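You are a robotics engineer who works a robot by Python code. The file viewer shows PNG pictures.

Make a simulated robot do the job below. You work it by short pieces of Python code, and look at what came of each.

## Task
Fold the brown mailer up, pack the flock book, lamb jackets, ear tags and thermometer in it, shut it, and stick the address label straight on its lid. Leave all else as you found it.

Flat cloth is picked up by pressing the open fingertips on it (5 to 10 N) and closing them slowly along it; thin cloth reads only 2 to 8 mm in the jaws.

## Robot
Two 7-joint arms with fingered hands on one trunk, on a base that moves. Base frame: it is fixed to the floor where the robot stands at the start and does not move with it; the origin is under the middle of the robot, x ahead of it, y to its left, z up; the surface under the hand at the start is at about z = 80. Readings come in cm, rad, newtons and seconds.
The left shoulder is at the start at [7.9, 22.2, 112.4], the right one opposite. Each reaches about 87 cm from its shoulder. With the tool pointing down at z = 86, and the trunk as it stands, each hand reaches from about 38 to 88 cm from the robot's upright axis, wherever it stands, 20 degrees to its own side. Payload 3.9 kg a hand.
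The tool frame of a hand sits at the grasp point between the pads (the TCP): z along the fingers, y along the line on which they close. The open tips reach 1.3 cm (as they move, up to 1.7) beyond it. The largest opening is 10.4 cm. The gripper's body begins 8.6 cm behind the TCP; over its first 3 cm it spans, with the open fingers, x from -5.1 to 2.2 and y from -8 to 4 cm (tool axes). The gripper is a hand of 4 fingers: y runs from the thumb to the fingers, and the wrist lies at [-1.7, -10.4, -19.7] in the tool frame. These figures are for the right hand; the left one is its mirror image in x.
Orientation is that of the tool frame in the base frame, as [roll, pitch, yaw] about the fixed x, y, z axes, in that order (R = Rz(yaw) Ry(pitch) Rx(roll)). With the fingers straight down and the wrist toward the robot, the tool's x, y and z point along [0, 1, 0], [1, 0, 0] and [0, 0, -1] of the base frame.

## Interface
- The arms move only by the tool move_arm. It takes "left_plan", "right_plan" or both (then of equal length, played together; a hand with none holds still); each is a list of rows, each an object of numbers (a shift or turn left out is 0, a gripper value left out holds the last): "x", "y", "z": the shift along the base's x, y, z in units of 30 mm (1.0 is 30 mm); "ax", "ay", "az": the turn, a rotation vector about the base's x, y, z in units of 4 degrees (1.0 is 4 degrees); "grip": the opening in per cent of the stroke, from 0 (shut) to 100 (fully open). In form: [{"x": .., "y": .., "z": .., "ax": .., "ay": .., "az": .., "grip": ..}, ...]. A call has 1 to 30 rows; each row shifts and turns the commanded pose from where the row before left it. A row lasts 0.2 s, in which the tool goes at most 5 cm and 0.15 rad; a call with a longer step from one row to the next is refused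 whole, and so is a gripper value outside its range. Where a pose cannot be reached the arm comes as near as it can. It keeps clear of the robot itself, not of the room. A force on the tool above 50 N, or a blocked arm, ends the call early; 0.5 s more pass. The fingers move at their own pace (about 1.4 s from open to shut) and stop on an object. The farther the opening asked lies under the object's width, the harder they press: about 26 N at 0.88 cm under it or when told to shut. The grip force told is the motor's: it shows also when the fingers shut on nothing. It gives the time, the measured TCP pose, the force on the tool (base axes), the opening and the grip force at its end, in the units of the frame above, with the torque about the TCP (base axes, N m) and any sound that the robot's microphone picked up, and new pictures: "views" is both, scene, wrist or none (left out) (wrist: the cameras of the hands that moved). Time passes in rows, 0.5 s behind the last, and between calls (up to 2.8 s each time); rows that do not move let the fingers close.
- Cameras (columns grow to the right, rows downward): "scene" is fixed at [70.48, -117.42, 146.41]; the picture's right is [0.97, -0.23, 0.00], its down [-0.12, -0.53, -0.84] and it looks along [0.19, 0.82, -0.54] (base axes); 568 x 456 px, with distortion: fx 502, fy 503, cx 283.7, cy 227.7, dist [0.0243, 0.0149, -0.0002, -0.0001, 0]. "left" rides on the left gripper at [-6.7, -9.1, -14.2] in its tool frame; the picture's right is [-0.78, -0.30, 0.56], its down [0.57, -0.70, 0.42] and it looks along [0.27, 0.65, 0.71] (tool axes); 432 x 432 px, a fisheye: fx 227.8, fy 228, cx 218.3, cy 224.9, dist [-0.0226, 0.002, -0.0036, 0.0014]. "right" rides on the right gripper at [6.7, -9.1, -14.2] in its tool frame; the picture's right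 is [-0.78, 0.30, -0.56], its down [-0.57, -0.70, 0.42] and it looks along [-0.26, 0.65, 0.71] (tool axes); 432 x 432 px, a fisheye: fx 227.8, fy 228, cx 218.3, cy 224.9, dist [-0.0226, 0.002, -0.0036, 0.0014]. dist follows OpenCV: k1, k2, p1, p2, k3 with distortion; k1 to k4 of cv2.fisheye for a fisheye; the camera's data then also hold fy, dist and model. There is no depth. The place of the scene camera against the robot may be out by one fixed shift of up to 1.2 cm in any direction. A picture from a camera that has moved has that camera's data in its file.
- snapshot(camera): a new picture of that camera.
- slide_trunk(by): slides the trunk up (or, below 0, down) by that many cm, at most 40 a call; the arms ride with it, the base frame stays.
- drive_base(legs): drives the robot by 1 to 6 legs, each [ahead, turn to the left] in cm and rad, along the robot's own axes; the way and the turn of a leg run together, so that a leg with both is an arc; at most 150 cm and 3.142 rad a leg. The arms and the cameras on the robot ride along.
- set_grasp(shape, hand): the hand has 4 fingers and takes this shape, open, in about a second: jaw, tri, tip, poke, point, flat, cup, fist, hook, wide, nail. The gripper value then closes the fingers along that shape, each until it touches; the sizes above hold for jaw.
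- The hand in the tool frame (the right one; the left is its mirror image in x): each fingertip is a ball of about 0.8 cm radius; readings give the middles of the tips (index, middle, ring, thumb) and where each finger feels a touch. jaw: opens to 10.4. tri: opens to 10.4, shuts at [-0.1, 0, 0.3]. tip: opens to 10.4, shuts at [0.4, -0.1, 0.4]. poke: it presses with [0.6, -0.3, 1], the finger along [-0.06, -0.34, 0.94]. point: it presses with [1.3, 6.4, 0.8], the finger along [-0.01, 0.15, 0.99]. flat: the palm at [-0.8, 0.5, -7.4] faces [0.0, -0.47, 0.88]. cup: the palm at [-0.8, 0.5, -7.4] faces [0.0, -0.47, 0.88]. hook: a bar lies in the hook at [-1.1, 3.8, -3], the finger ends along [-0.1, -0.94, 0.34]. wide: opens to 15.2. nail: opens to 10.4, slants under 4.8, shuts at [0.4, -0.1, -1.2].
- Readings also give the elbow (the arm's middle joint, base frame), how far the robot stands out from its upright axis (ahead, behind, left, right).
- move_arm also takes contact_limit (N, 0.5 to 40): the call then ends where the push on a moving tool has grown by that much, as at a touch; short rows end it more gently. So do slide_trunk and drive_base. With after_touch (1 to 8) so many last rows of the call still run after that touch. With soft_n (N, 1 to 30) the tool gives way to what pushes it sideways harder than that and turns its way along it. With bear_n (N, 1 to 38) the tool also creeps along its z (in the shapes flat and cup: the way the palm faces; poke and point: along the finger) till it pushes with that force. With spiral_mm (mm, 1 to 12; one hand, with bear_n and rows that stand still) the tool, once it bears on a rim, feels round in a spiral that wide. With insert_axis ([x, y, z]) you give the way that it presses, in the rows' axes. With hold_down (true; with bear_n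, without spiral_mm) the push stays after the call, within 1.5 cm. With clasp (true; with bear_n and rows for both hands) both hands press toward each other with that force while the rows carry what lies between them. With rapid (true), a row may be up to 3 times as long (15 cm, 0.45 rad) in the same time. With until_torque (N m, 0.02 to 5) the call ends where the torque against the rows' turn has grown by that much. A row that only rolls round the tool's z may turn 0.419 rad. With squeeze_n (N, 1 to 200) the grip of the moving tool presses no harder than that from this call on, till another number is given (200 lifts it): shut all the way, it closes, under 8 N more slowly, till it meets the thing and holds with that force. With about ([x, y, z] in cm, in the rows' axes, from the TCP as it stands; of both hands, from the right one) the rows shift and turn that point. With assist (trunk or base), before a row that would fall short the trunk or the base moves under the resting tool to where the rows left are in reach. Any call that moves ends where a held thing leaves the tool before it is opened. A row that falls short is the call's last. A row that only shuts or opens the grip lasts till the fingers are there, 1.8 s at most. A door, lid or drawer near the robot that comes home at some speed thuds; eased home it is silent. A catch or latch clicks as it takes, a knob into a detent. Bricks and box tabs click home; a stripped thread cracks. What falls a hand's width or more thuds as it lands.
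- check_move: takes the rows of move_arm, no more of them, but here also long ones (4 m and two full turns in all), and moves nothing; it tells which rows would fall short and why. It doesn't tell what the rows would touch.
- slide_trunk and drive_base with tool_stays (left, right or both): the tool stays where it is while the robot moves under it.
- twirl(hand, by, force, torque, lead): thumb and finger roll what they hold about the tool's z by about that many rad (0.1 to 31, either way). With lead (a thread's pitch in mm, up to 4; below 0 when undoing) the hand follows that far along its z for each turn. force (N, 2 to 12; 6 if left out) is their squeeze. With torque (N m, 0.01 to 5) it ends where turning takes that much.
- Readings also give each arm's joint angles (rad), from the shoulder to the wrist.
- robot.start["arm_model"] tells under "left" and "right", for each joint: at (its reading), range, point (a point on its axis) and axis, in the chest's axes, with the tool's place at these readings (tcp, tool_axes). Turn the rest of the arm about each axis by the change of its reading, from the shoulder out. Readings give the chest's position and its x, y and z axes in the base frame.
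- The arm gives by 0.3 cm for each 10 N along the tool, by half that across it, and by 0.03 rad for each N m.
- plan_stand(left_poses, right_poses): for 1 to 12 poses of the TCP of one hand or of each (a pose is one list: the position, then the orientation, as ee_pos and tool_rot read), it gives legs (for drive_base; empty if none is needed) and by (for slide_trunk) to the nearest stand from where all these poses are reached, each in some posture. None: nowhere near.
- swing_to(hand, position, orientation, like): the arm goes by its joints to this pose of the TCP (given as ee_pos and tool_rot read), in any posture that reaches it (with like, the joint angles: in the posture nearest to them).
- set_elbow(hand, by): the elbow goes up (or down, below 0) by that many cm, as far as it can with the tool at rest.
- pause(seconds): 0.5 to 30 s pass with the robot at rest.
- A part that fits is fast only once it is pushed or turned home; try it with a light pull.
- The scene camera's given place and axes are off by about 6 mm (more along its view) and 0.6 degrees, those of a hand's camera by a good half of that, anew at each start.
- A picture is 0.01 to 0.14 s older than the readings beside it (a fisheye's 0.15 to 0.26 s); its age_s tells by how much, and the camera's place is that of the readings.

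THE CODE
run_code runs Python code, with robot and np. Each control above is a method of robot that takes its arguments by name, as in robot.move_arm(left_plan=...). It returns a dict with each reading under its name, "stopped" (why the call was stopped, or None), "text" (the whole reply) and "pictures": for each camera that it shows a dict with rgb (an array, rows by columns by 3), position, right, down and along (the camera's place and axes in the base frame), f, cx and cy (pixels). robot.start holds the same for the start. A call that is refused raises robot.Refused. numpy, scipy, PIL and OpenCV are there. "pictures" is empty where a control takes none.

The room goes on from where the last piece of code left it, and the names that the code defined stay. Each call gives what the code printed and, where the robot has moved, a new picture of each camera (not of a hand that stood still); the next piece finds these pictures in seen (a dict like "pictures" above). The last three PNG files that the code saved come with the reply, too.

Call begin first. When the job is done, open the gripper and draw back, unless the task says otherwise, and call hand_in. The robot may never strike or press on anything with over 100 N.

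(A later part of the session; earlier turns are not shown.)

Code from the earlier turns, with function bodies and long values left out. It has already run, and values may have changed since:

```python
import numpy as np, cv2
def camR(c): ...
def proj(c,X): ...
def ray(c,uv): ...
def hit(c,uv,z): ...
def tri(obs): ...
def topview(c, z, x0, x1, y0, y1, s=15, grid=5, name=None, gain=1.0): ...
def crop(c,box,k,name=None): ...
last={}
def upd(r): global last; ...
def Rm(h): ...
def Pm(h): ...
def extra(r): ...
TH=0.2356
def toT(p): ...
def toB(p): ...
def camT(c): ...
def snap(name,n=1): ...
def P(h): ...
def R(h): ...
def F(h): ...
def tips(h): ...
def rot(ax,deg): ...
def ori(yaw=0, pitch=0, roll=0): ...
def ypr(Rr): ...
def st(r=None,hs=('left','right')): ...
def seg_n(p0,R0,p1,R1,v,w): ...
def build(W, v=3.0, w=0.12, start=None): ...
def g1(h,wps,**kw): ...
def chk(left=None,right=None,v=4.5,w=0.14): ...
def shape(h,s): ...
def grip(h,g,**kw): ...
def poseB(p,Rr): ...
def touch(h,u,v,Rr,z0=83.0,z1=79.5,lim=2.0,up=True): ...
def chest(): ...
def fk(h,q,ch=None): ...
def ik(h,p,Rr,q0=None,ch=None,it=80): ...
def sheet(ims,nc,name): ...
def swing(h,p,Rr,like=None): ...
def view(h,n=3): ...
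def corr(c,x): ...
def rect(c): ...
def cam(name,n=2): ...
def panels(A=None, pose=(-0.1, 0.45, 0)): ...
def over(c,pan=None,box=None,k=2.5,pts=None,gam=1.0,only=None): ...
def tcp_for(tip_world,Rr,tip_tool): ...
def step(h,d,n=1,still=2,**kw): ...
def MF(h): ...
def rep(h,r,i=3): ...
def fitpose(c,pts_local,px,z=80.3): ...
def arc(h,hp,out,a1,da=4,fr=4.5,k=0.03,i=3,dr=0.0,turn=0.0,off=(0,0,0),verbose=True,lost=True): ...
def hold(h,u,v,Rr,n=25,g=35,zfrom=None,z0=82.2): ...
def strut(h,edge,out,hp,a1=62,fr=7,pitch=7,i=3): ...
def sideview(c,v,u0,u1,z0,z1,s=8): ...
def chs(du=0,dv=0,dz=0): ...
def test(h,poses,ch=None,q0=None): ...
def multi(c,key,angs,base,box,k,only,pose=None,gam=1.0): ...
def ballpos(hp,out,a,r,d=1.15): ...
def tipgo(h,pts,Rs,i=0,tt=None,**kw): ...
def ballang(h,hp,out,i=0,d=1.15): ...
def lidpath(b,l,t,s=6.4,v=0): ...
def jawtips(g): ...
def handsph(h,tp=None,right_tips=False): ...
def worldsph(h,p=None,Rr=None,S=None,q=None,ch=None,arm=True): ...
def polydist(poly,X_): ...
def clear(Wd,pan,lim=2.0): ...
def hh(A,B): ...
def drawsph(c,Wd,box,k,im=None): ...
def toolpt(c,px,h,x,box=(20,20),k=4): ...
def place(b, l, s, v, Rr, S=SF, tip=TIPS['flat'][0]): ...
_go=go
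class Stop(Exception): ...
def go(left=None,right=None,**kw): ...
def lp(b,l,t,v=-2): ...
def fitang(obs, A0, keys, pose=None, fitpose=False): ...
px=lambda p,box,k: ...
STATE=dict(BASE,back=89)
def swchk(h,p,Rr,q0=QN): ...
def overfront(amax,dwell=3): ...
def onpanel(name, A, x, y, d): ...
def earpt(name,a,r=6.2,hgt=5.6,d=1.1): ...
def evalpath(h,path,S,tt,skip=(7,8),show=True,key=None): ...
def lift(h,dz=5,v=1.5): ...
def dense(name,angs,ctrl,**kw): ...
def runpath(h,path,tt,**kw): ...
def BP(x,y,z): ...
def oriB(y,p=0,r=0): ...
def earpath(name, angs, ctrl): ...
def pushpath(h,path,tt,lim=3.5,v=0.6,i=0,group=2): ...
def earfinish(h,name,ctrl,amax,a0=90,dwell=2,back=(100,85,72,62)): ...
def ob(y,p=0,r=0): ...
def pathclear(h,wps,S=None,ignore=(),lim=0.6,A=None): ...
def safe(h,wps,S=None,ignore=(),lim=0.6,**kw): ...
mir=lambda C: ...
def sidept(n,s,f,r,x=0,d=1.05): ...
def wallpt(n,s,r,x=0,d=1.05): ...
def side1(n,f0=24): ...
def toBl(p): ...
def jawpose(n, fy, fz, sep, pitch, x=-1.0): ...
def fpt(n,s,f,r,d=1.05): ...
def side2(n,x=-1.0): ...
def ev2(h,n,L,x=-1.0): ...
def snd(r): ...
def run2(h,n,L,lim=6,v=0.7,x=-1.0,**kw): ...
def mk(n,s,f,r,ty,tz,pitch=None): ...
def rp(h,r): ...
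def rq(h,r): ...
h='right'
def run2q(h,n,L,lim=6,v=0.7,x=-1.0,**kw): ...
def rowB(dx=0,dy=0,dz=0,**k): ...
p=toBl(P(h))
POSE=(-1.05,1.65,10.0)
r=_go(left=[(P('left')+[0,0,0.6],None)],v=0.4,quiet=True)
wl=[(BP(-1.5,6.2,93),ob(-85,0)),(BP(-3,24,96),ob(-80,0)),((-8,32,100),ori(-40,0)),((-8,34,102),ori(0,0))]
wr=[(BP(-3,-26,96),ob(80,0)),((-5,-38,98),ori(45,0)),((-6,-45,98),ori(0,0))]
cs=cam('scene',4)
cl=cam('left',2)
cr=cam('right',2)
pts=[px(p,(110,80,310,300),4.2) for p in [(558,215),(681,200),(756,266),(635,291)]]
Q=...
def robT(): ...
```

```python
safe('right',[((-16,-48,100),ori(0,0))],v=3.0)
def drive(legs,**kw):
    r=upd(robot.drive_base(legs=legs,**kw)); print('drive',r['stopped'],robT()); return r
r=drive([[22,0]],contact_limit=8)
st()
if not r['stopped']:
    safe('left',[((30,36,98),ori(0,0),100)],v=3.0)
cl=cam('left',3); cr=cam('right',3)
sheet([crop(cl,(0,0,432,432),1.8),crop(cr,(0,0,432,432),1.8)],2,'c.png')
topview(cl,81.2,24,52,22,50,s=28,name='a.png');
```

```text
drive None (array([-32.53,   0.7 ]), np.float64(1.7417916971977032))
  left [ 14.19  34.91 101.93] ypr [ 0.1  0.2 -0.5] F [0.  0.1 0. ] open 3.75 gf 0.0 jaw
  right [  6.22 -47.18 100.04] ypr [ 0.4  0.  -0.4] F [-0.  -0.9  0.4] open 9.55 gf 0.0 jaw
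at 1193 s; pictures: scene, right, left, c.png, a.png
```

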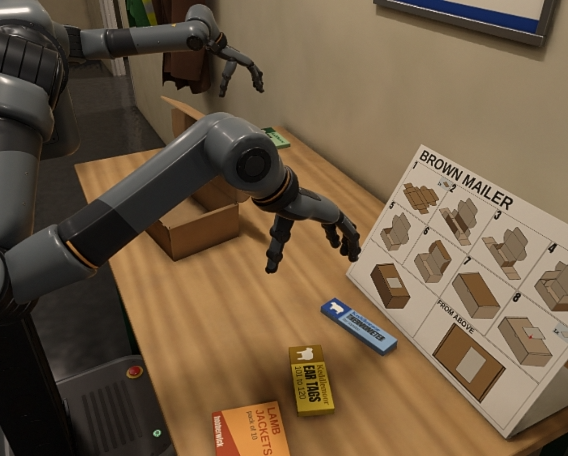

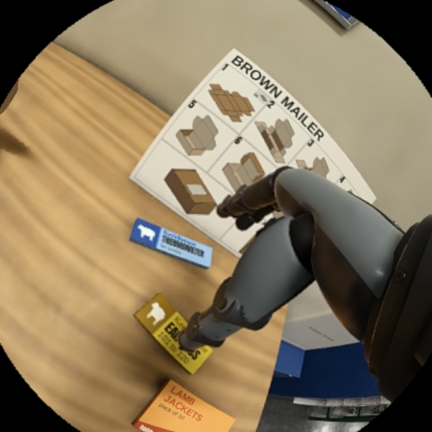

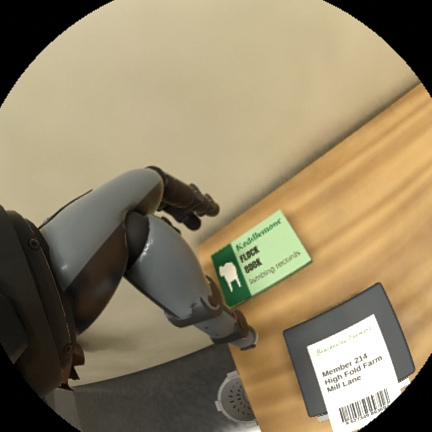

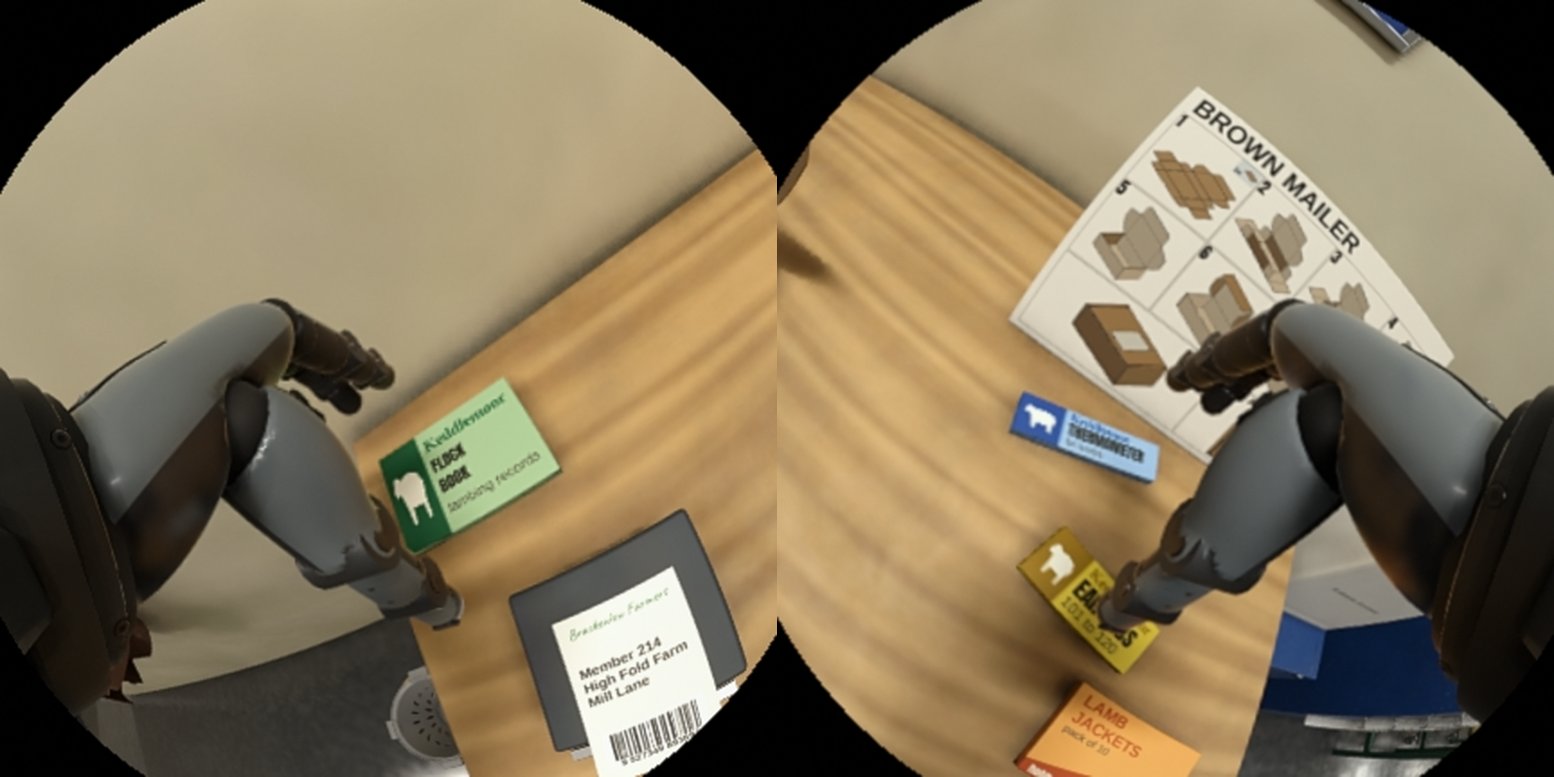

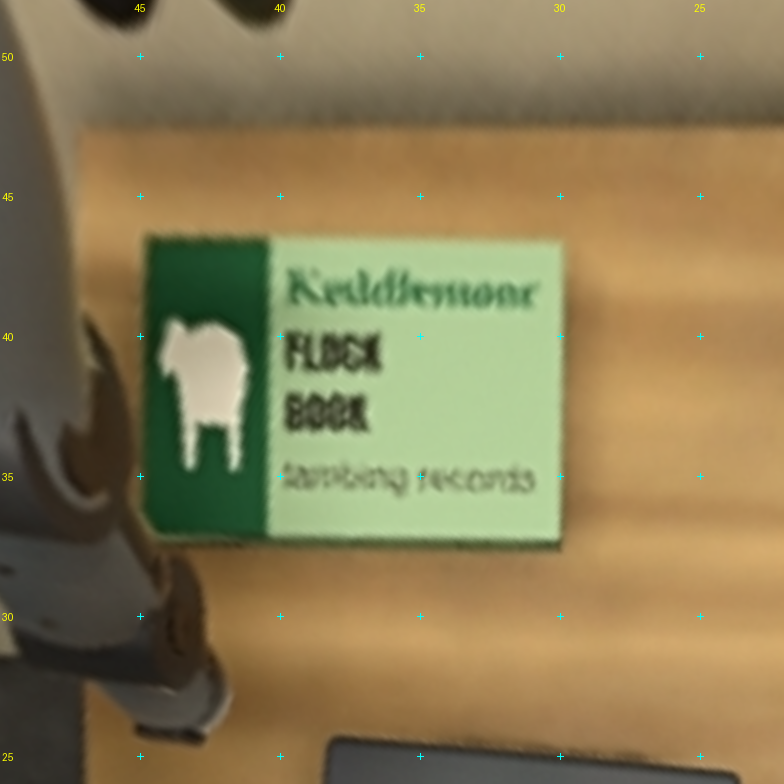

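```python
shape('left','wide'); print(last['left_opening'],last['left_fingertips'])
grip('left',80,squeeze_n=20); upd(robot.pause(seconds=0.5)); print(last['left_opening'],last['left_fingertips'])
go(left=[((38.2,37.2,92),ori(-0.6,0)),((38.2,37.2,85),ori(-0.6,0))],v=2.0,contact_limit=4)
print(tips('left'))
cl=cam('left',3)
over(cl,{'b':np.array([[32.85,29.9,81.2],[43.5,29.9,81.2],[43.6,44.85,81.2],[32.95,44.85,81.2]])},None,2).save('c.png')
```

```text
14.85 [[-1.49, 8.2, -1.37], [1.09, 8.18, -1.2], [3.79, 7.9, -1.24], [0.03, -8.28, -1.33]]
12.11 [[-1.3, 6.78, -0.15], [1.04, 6.92, -0.07], [3.55, 6.8, -0.54], [-0.02, -6.76, -0.41]]
t 1206.0 stopped: None | left joints allow a turn about the tool's z of: [0.698, -1.396]
  left [38.06 37.1  85.12] ypr [-1.  -0.1  0.1] F [ 0.8 -0.3 -0.8] open 12.11 gf 0.2 wide
[[44.82 35.68 85.26]
 [45.   38.02 85.18]
 [44.92 40.53 85.65]
 [31.3  37.2  85.54]]
at 1206 s; pictures: scene, left, c.png
```

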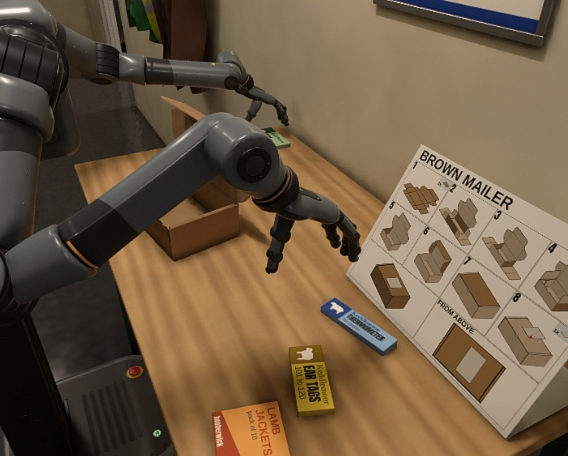

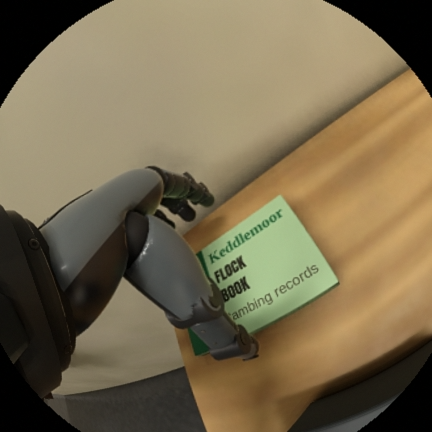

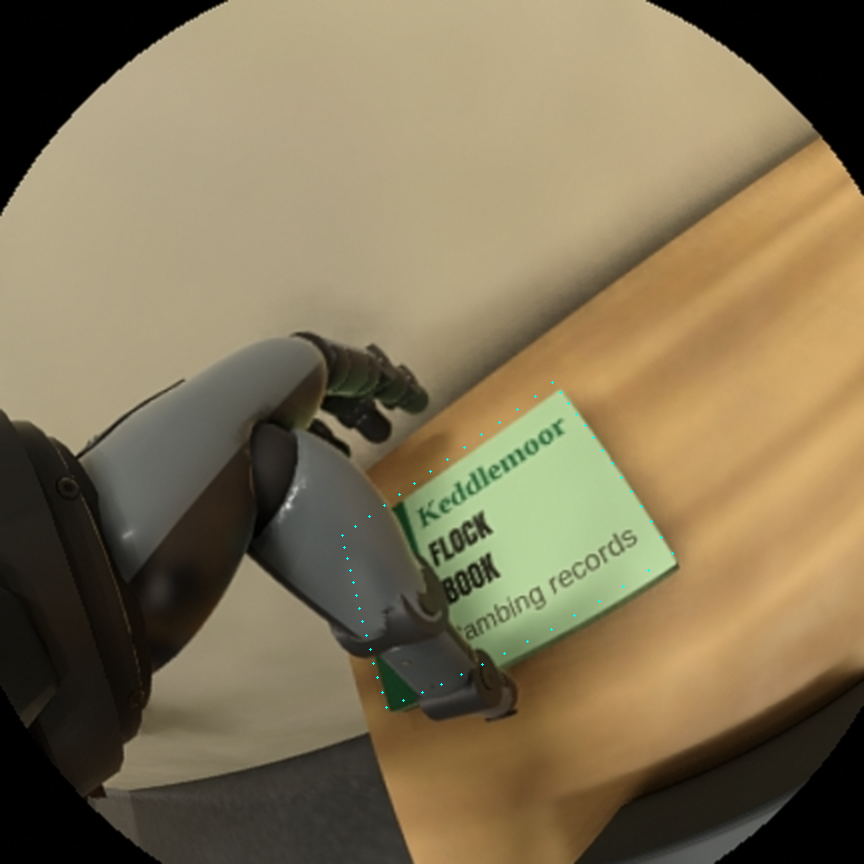

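```python
Q=hit(cl,[(562/2,390/2),(677/2,562/2)],81.2); print(Q)
def rs(h,r): print('t',r['time'],P(h).round(2),'F',F(h).round(1),'open',last[h+'_opening'],'gf',last[h+'_gripper_force'],r.get(h+'_touch'),[l for l in extra(r).split(' | ') if not any(w in l for w in('_touch','mean force','still pressing','joints allow'))])
h='left'; Rb_=ori(-0.6,1.3)
r=go(left=[((37.8,37.2,82.2),Rb_)],v=0.8,quiet=True,contact_limit=3); rs(h,r)
if not r['stopped']:
    r=go(left=[((37.8,37.2,80.4),Rb_)],v=0.2,quiet=True,contact_limit=2.5); rs(h,r)
print(tips(h))
```

```text
[[42.73 29.74 81.2 ]
 [32.43 29.9  81.2 ]]
t 1209.6 [37.74 37.51 82.11] F [ 0.1 -1.5  0.6] open 12.11 gf 0.1 None []
t 1211.7 [37.93 37.12 80.47] F [0.3 0.  2.3] open 12.11 gf 0.0 [None, None, None, [-0.07, -6.94, 0.28]] []
[[44.7  35.78 80.82]
 [44.85 38.12 80.74]
 [44.74 40.63 81.21]
 [31.16 37.14 80.68]]
at 1212 s; pictures: scene, left
```

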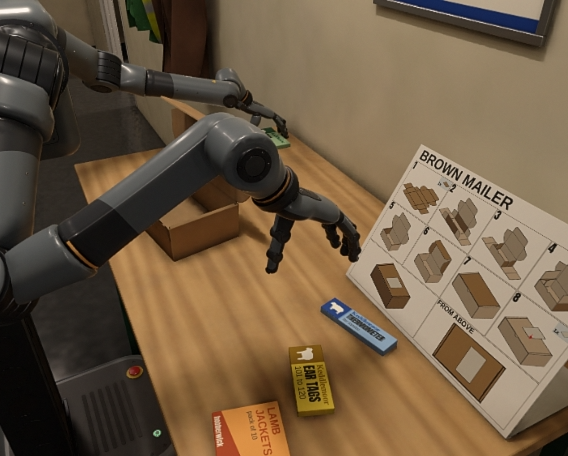

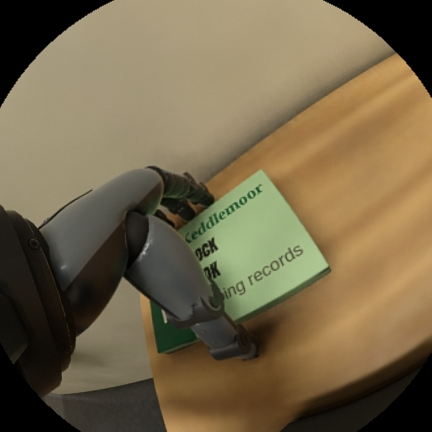

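```python
r=go(left=[((37.7,37.2,80.92),Rb_)],v=0.3,quiet=True); rs(h,r)
r=upd(robot.move_arm(left_plan=[{'grip':55.}]+[{}]*3,squeeze_n=15)); rs(h,r); print(tips(h))
r=go(left=[(P(h)+[0,0,3],None)],v=0.6,quiet=True); rs(h,r); print(MF(h) if 'left_mean force' in r else '')
cl=cam('left',2); cs=cam('scene',2)
sheet([crop(cl,(100,130,380,410),2.8),crop(cs,(220,80,330,190),7)],2,'c.png')
```

```text
t 1214.4 [37.6  37.06 80.89] F [-0.9 -0.1  1.4] open 12.12 gf 0.1 None []
t 1216.0 [37.54 37.14 81.07] F [-1.   1.2  5.1] open 10.13 gf 14.8 [[-1.17, 5.01, 0.04], [1.09, 4.99, 0.51], [3.36, 4.98, 0.02], [-0.04, -5.57, -0.29]] []
[[43.21 35.81 80.93]
 [43.15 38.12 80.84]
 [43.14 40.42 81.2 ]
 [31.38 37.25 80.86]]
t 1217.5 [37.67 37.06 83.92] F [ 0.4  1.1 -1.7] open 10.12 gf 15.1 [[-1.18, 4.95, 0.13], [1.11, 4.97, 0.35], [3.41, 5.08, -0.02], [-0.04, -5.49, -0.17]] []
at 1218 s; pictures: scene, left, c.png
```

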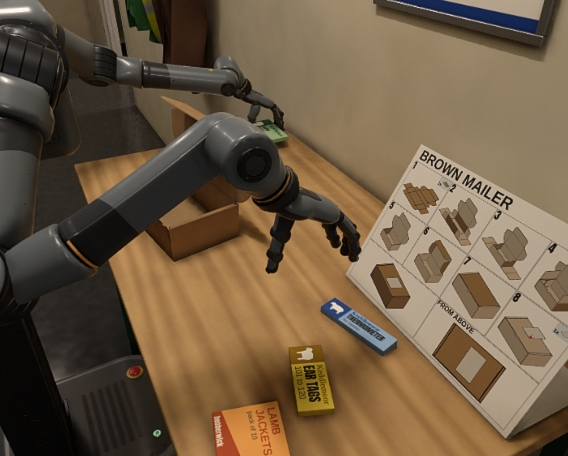

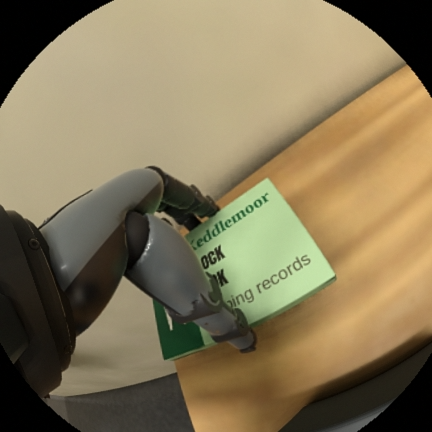

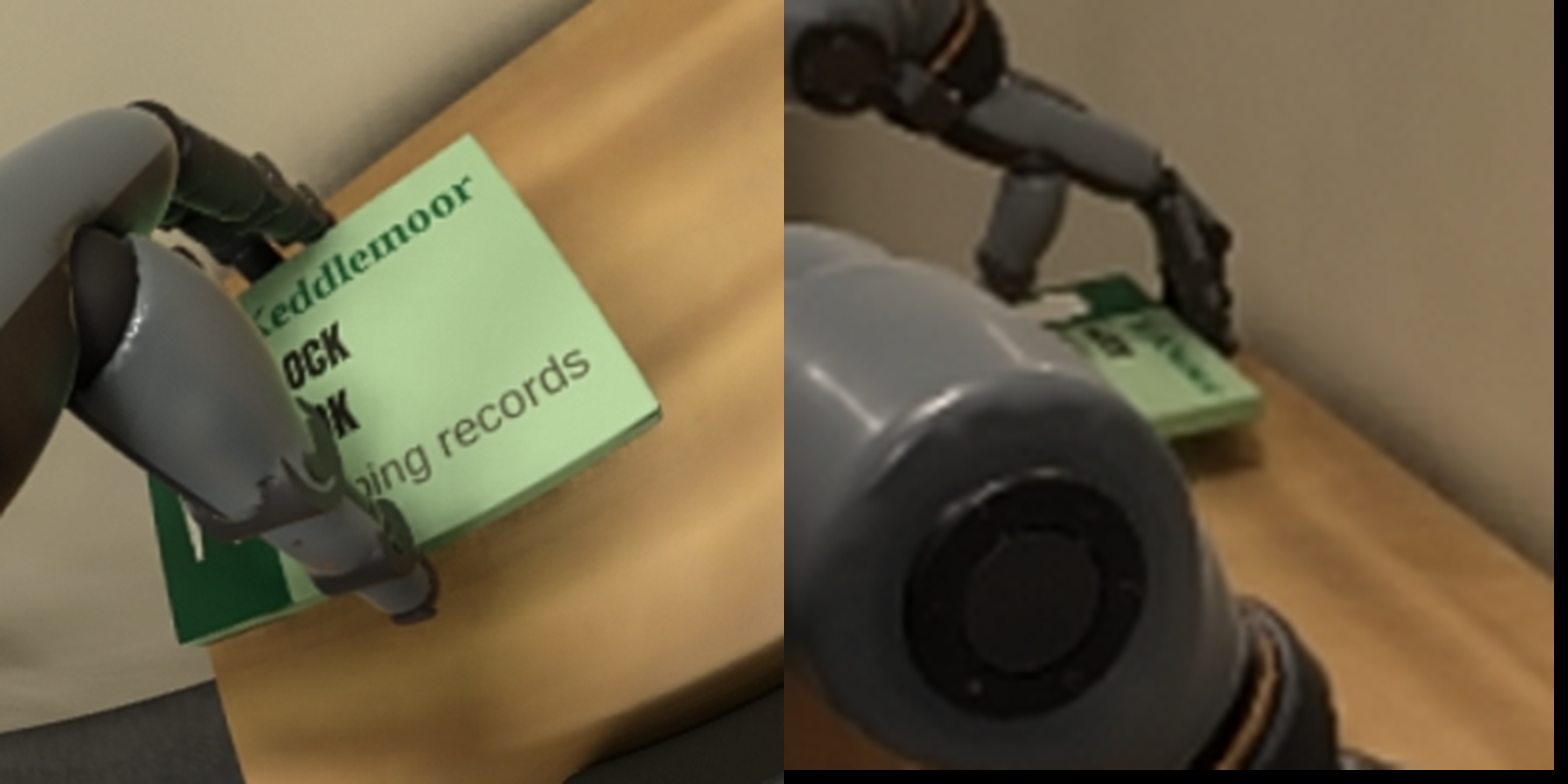

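```python
cr_items1=cam('right',3)
r=go(left=[((37.7,37.2,98),Rb_),((16,37,100),Rb_)],v=2.0,quiet=True); rs(h,r)
r=drive([[-22,0]]); st()
cl=cam('left',3); cs=cam('scene',4)
pan=panels(STATE,POSE)
sheet([over(cl,pan,None,1.8),over(cs,pan,(110,80,310,300),3.5)],2,'c.png')
```

```text
t 1224.0 [16.06 36.99 99.99] F [ 0.2 -0.8 -1.7] open 10.08 gf 15.0 [[-1.15, 4.97, 0.29], [1.05, 4.93, 0.43], [3.36, 4.9, 0.08], [-0.01, -5.6, -0.11]] []
drive None (array([-54.06,   0.42]), np.float64(1.7417916971977032))
  left [ -5.47  36.28 100.01] ypr [-0.4  1.1  0.3] F [ 0.   0.1 -1.2] open 10.08 gf 14.7 wide
  right [-15.22 -47.84  99.98] ypr [ 0.4 -0.1 -0.4] F [-0.7 -0.8  0.1] open 9.55 gf 0.0 jaw
at 1226 s; pictures: scene, right, left, c.png
```

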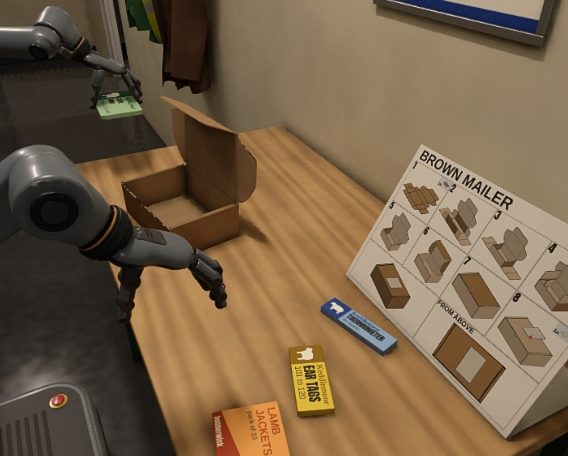

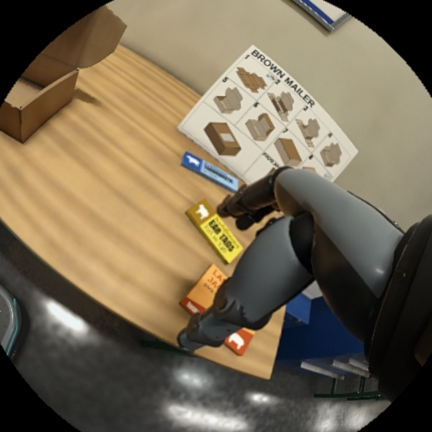

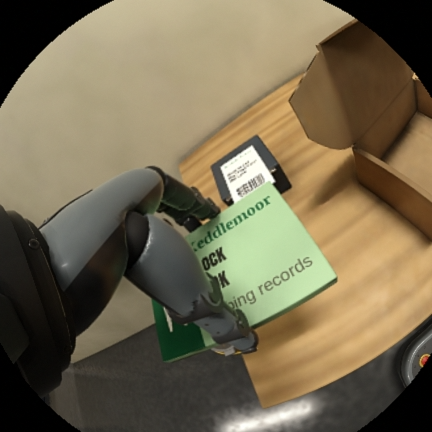

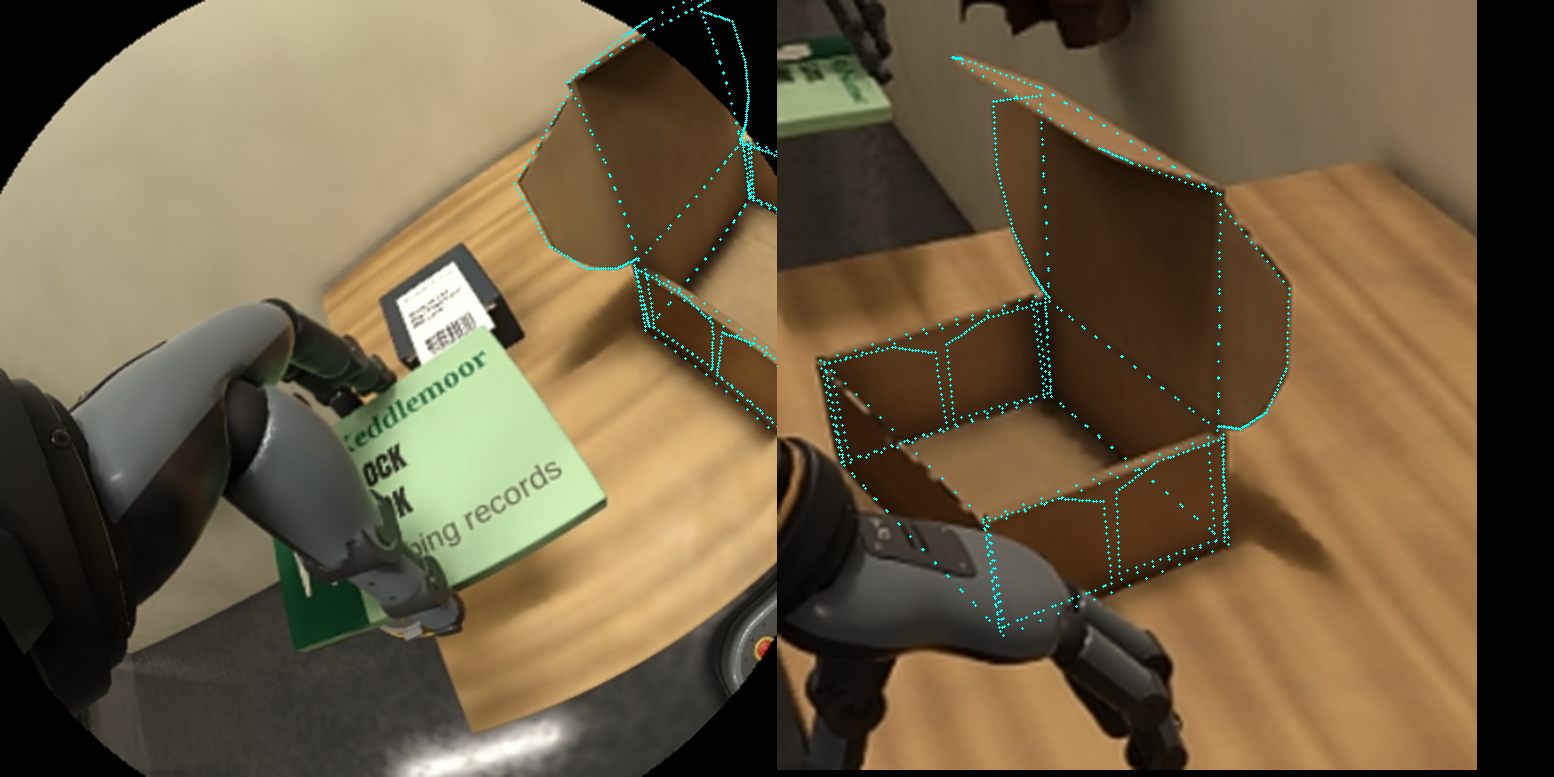

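```python
Rb_=ob(0,1.3)
wps=[(BP(-2.5,26,94),Rb_),(BP(-2,0,93.5),Rb_),(BP(0.0,0,91),Rb_)]
print(pathclear('left',wps+[(BP(0,0,82),Rb_)]))
r=safe('left',wps,lim=0.4,v=2.0); rs(h,r)
cl=cam('left',2); cs=cam('scene',3)
sheet([over(cl,pan,None,1.8,only=['floor','front','back']),crop(cs,(90,70,310,300),3.4)],2,'c.png')
```

```text
(np.True_, {'front': (0.9, 36, 23), 'back': (1.4, 12, 26), 'lid': (1.5, 12, 25), 'floor': (0.6, 8, 26), 'table': (0.9, 8, 26)}, 31.3, np.float64(0.0))
t 1233.4 [-1.11  1.69 91.11] F [-0.2 -0.7 -1.1] open 9.78 gf 15.0 [[-1.26, 5.03, 0.32], [1.15, 5.05, 0.41], [3.38, 4.9, 0.12], [0.02, -5.46, 0.11]] []
at 1234 s; pictures: scene, left, c.png
```

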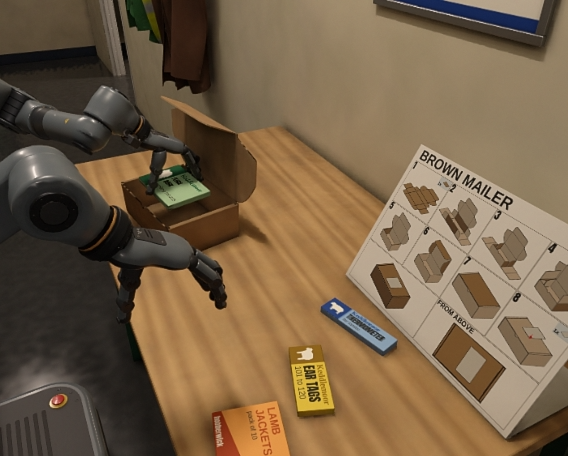

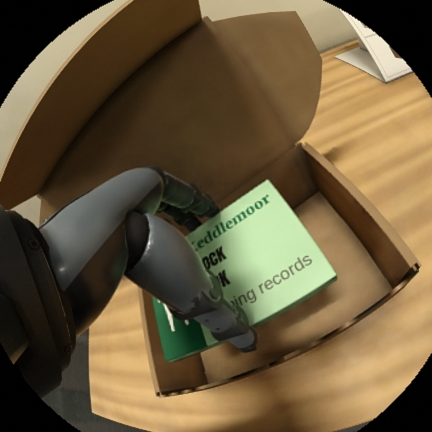

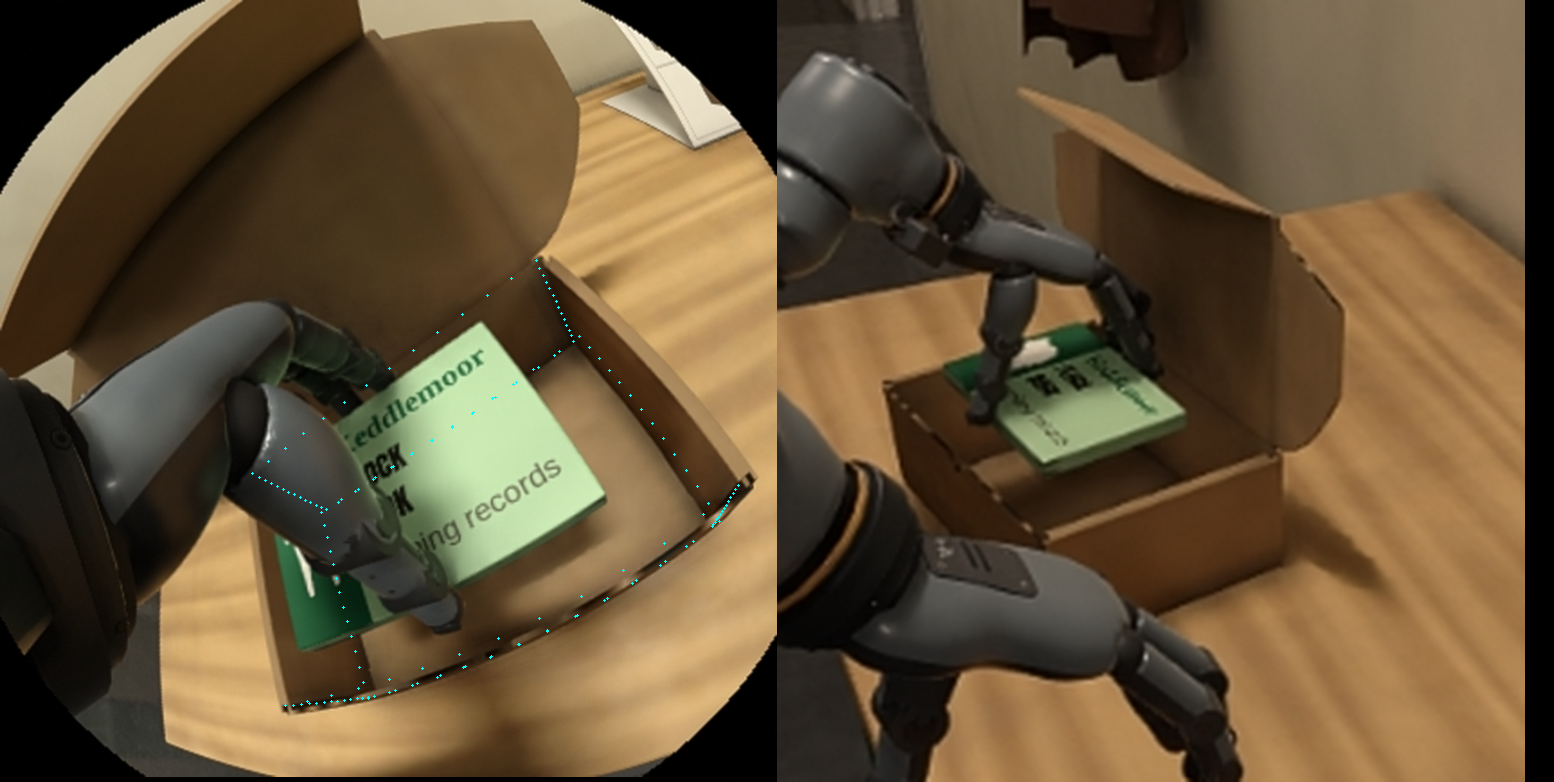

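```python
r=go(left=[(BP(0.1,0,82.5),Rb_)],v=0.6,quiet=True,contact_limit=2.5); rs(h,r)
if not r['stopped']:
    r=go(left=[(BP(0.1,0,81.0),Rb_)],v=0.2,quiet=True,contact_limit=2.5); rs(h,r)
if P(h)[2]<81.8:
    r=upd(robot.move_arm(left_plan=[{'grip':74.}]+[{}]*2)); rs(h,r)
    p=toBl(P(h))
    r=go(left=[(BP(p[0],p[1],84),None),(BP(-0.2,0,92),None)],v=0.7,quiet=True,contact_limit=3); rs(h,r)
cl=cam('left',2); cs=cam('scene',3)
sheet([over(cl,pan,None,1.8,only=['floor','front','back']),crop(cs,(90,70,310,300),3.4)],2,'c.png')
```

```text
t 1239.5 [-1.19  1.61 82.27] F [-0.1  0.6 -2. ] open 9.71 gf 15.1 [[-1.25, 4.99, 0.38], [1.08, 4.9, 0.41], [3.41, 4.93, 0.07], [-0.02, -5.47, 0.13]] []
t 1241.1 [-0.89  1.67 81.9 ] F [-0.3 -0.  -0.2] open 9.73 gf 15.1 [[-1.3, 4.97, 0.29], [1.12, 4.84, 0.49], [3.42, 4.83, 0.21], [-0.04, -5.5, 0.01]] ["stopped in row 6 (left hand): the force on the tool changed by as much as was asked; the commanded pose now lies on the row's line, as far along as the tool got"]
at 1241 s; pictures: scene, left, c.png
```

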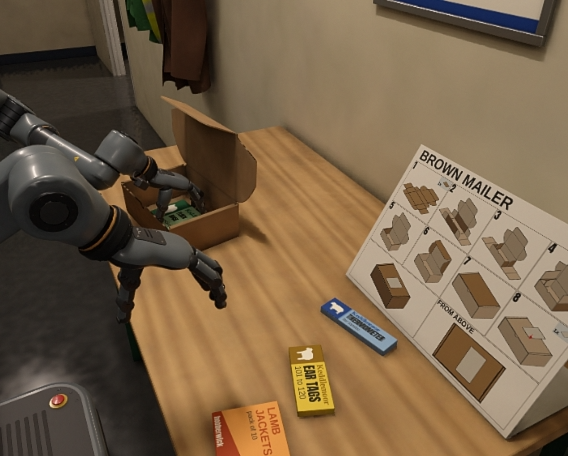

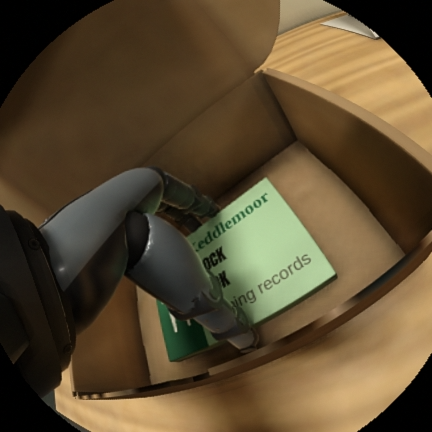

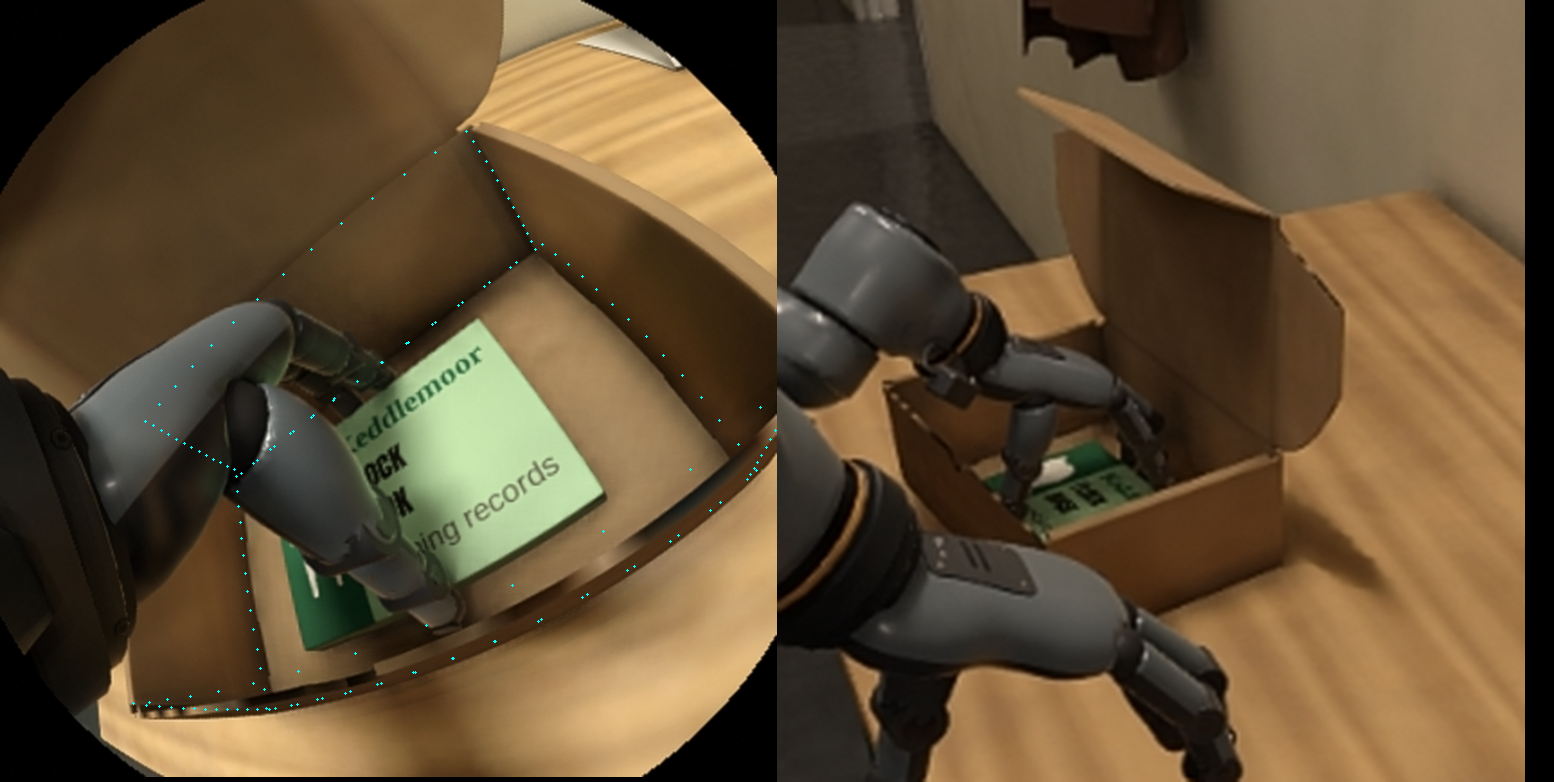

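```python
r=go(left=[(BP(0.1,0,81.45),Rb_)],v=0.15,quiet=True,contact_limit=4); rs(h,r)
r=upd(robot.move_arm(left_plan=[{'grip':74.}]+[{}]*2)); rs(h,r)
p=toBl(P(h))
r=_go(left=[(BP(p[0],p[1],84),None),(BP(-0.2,0,92),None)],v=0.7,quiet=True,contact_limit=3); rs(h,r)
cl=cam('left',2); cs=cam('scene',3)
sheet([over(cl,pan,None,1.8,only=['floor','front','back']),crop(cs,(90,70,310,300),3.4)],2,'c.png')
```

```text
t 1244.5 [-0.91  1.67 81.69] F [-0.5  0.2  1.2] open 10.21 gf 15.1 [[-1.28, 4.94, 0.35], [1.13, 4.93, 0.5], [3.42, 4.93, 0.24], [0.11, -5.55, -0.06]] ["stopped in row 4 (left hand): the force on the tool changed by as much as was asked; the commanded pose now lies on the row's line, as far along as the tool got"]
t 1246.7 [-0.9   1.67 81.68] F [-0.4 -0.   0.2] open 11.13 gf 0.0 None []
t 1251.4 [-1.19  1.61 92.14] F [ 0.8  0.1 -0.4] open 11.13 gf 0.1 None []
at 1252 s; pictures: scene, left, c.png
```

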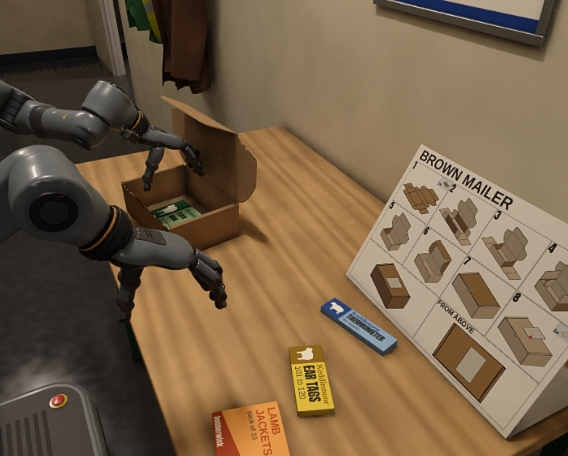

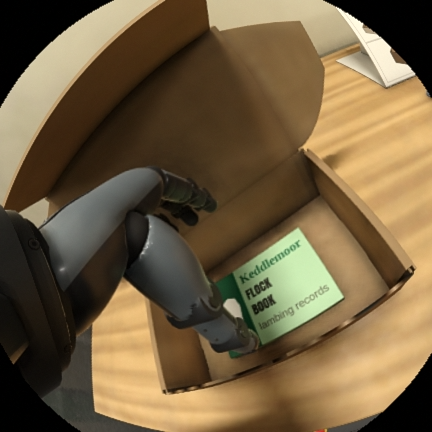

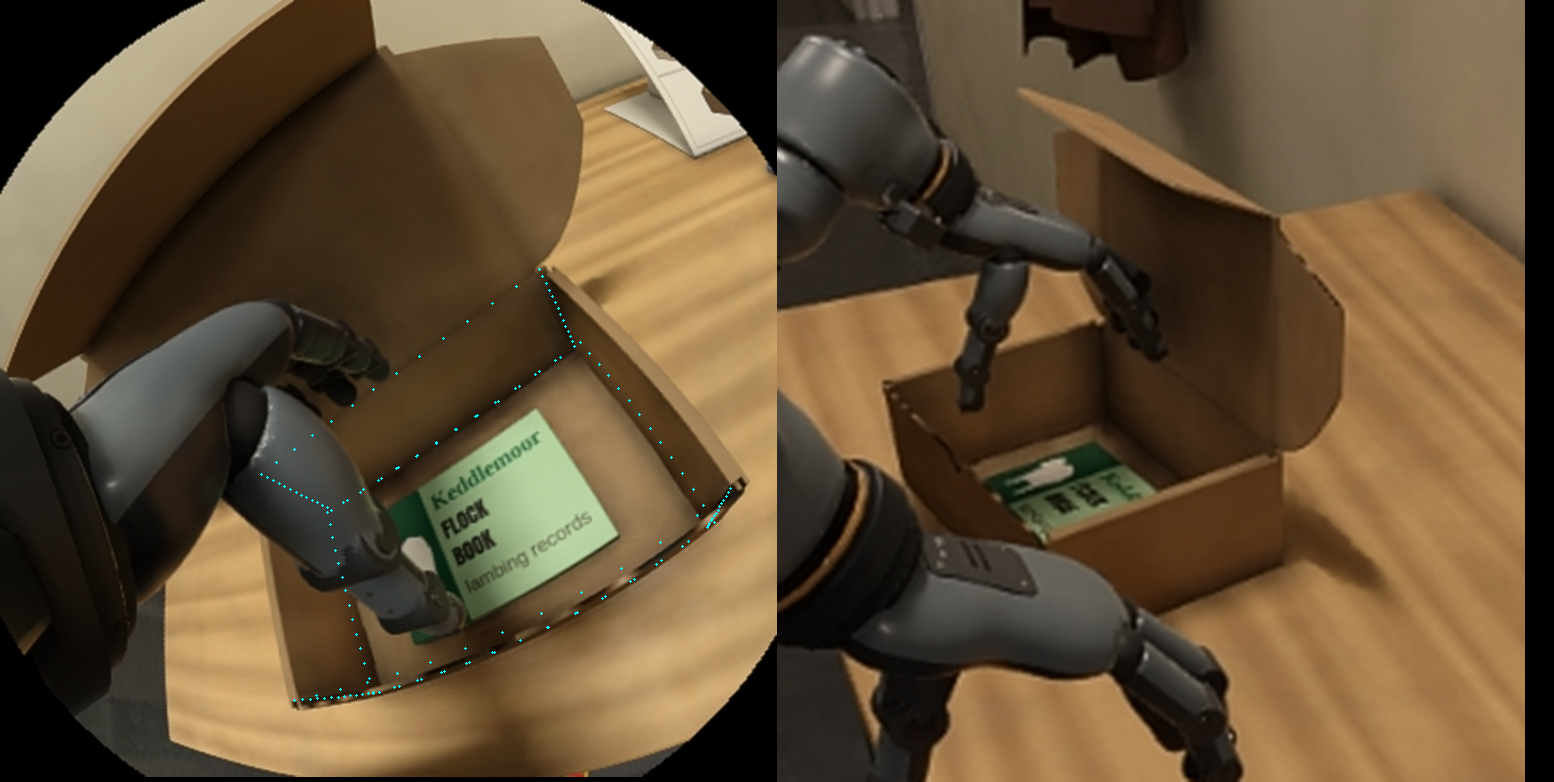

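```python
safe('left',[(BP(-3,0,94),ob(0,0)),(BP(-4,26,97),ob(0,0)),((-8,34,100),ori(0,0))],lim=0.4,v=3.0)
print(pathclear('right',[((-6,-69,97),ori(-15,0))]))
safe('right',[((-6,-69,97),ori(-15,0))],v=3.0)
cr=cam('right',4); cr_items2=cr
st()
sheet([topview(cr,81.8,-20,26,-74,-36,s=20),topview(cr_items1,81.8,-20,26,-74,-36,s=20)],2,'a.png')
```

```text
(np.True_, {}, 32.1, np.float64(0.0))
  left [ -8.13  33.99 100.03] ypr [0.1 0.4 0.1] F [ 0.2 -0.  -0.4] open 11.13 gf 0.0 wide
  right [ -5.68 -68.96  96.98] ypr [-15.1  -0.1  -0.1] F [ 0.7  0.3 -0.5] open 9.55 gf 0.0 jaw
at 1260 s; pictures: scene, right, left, a.png
```

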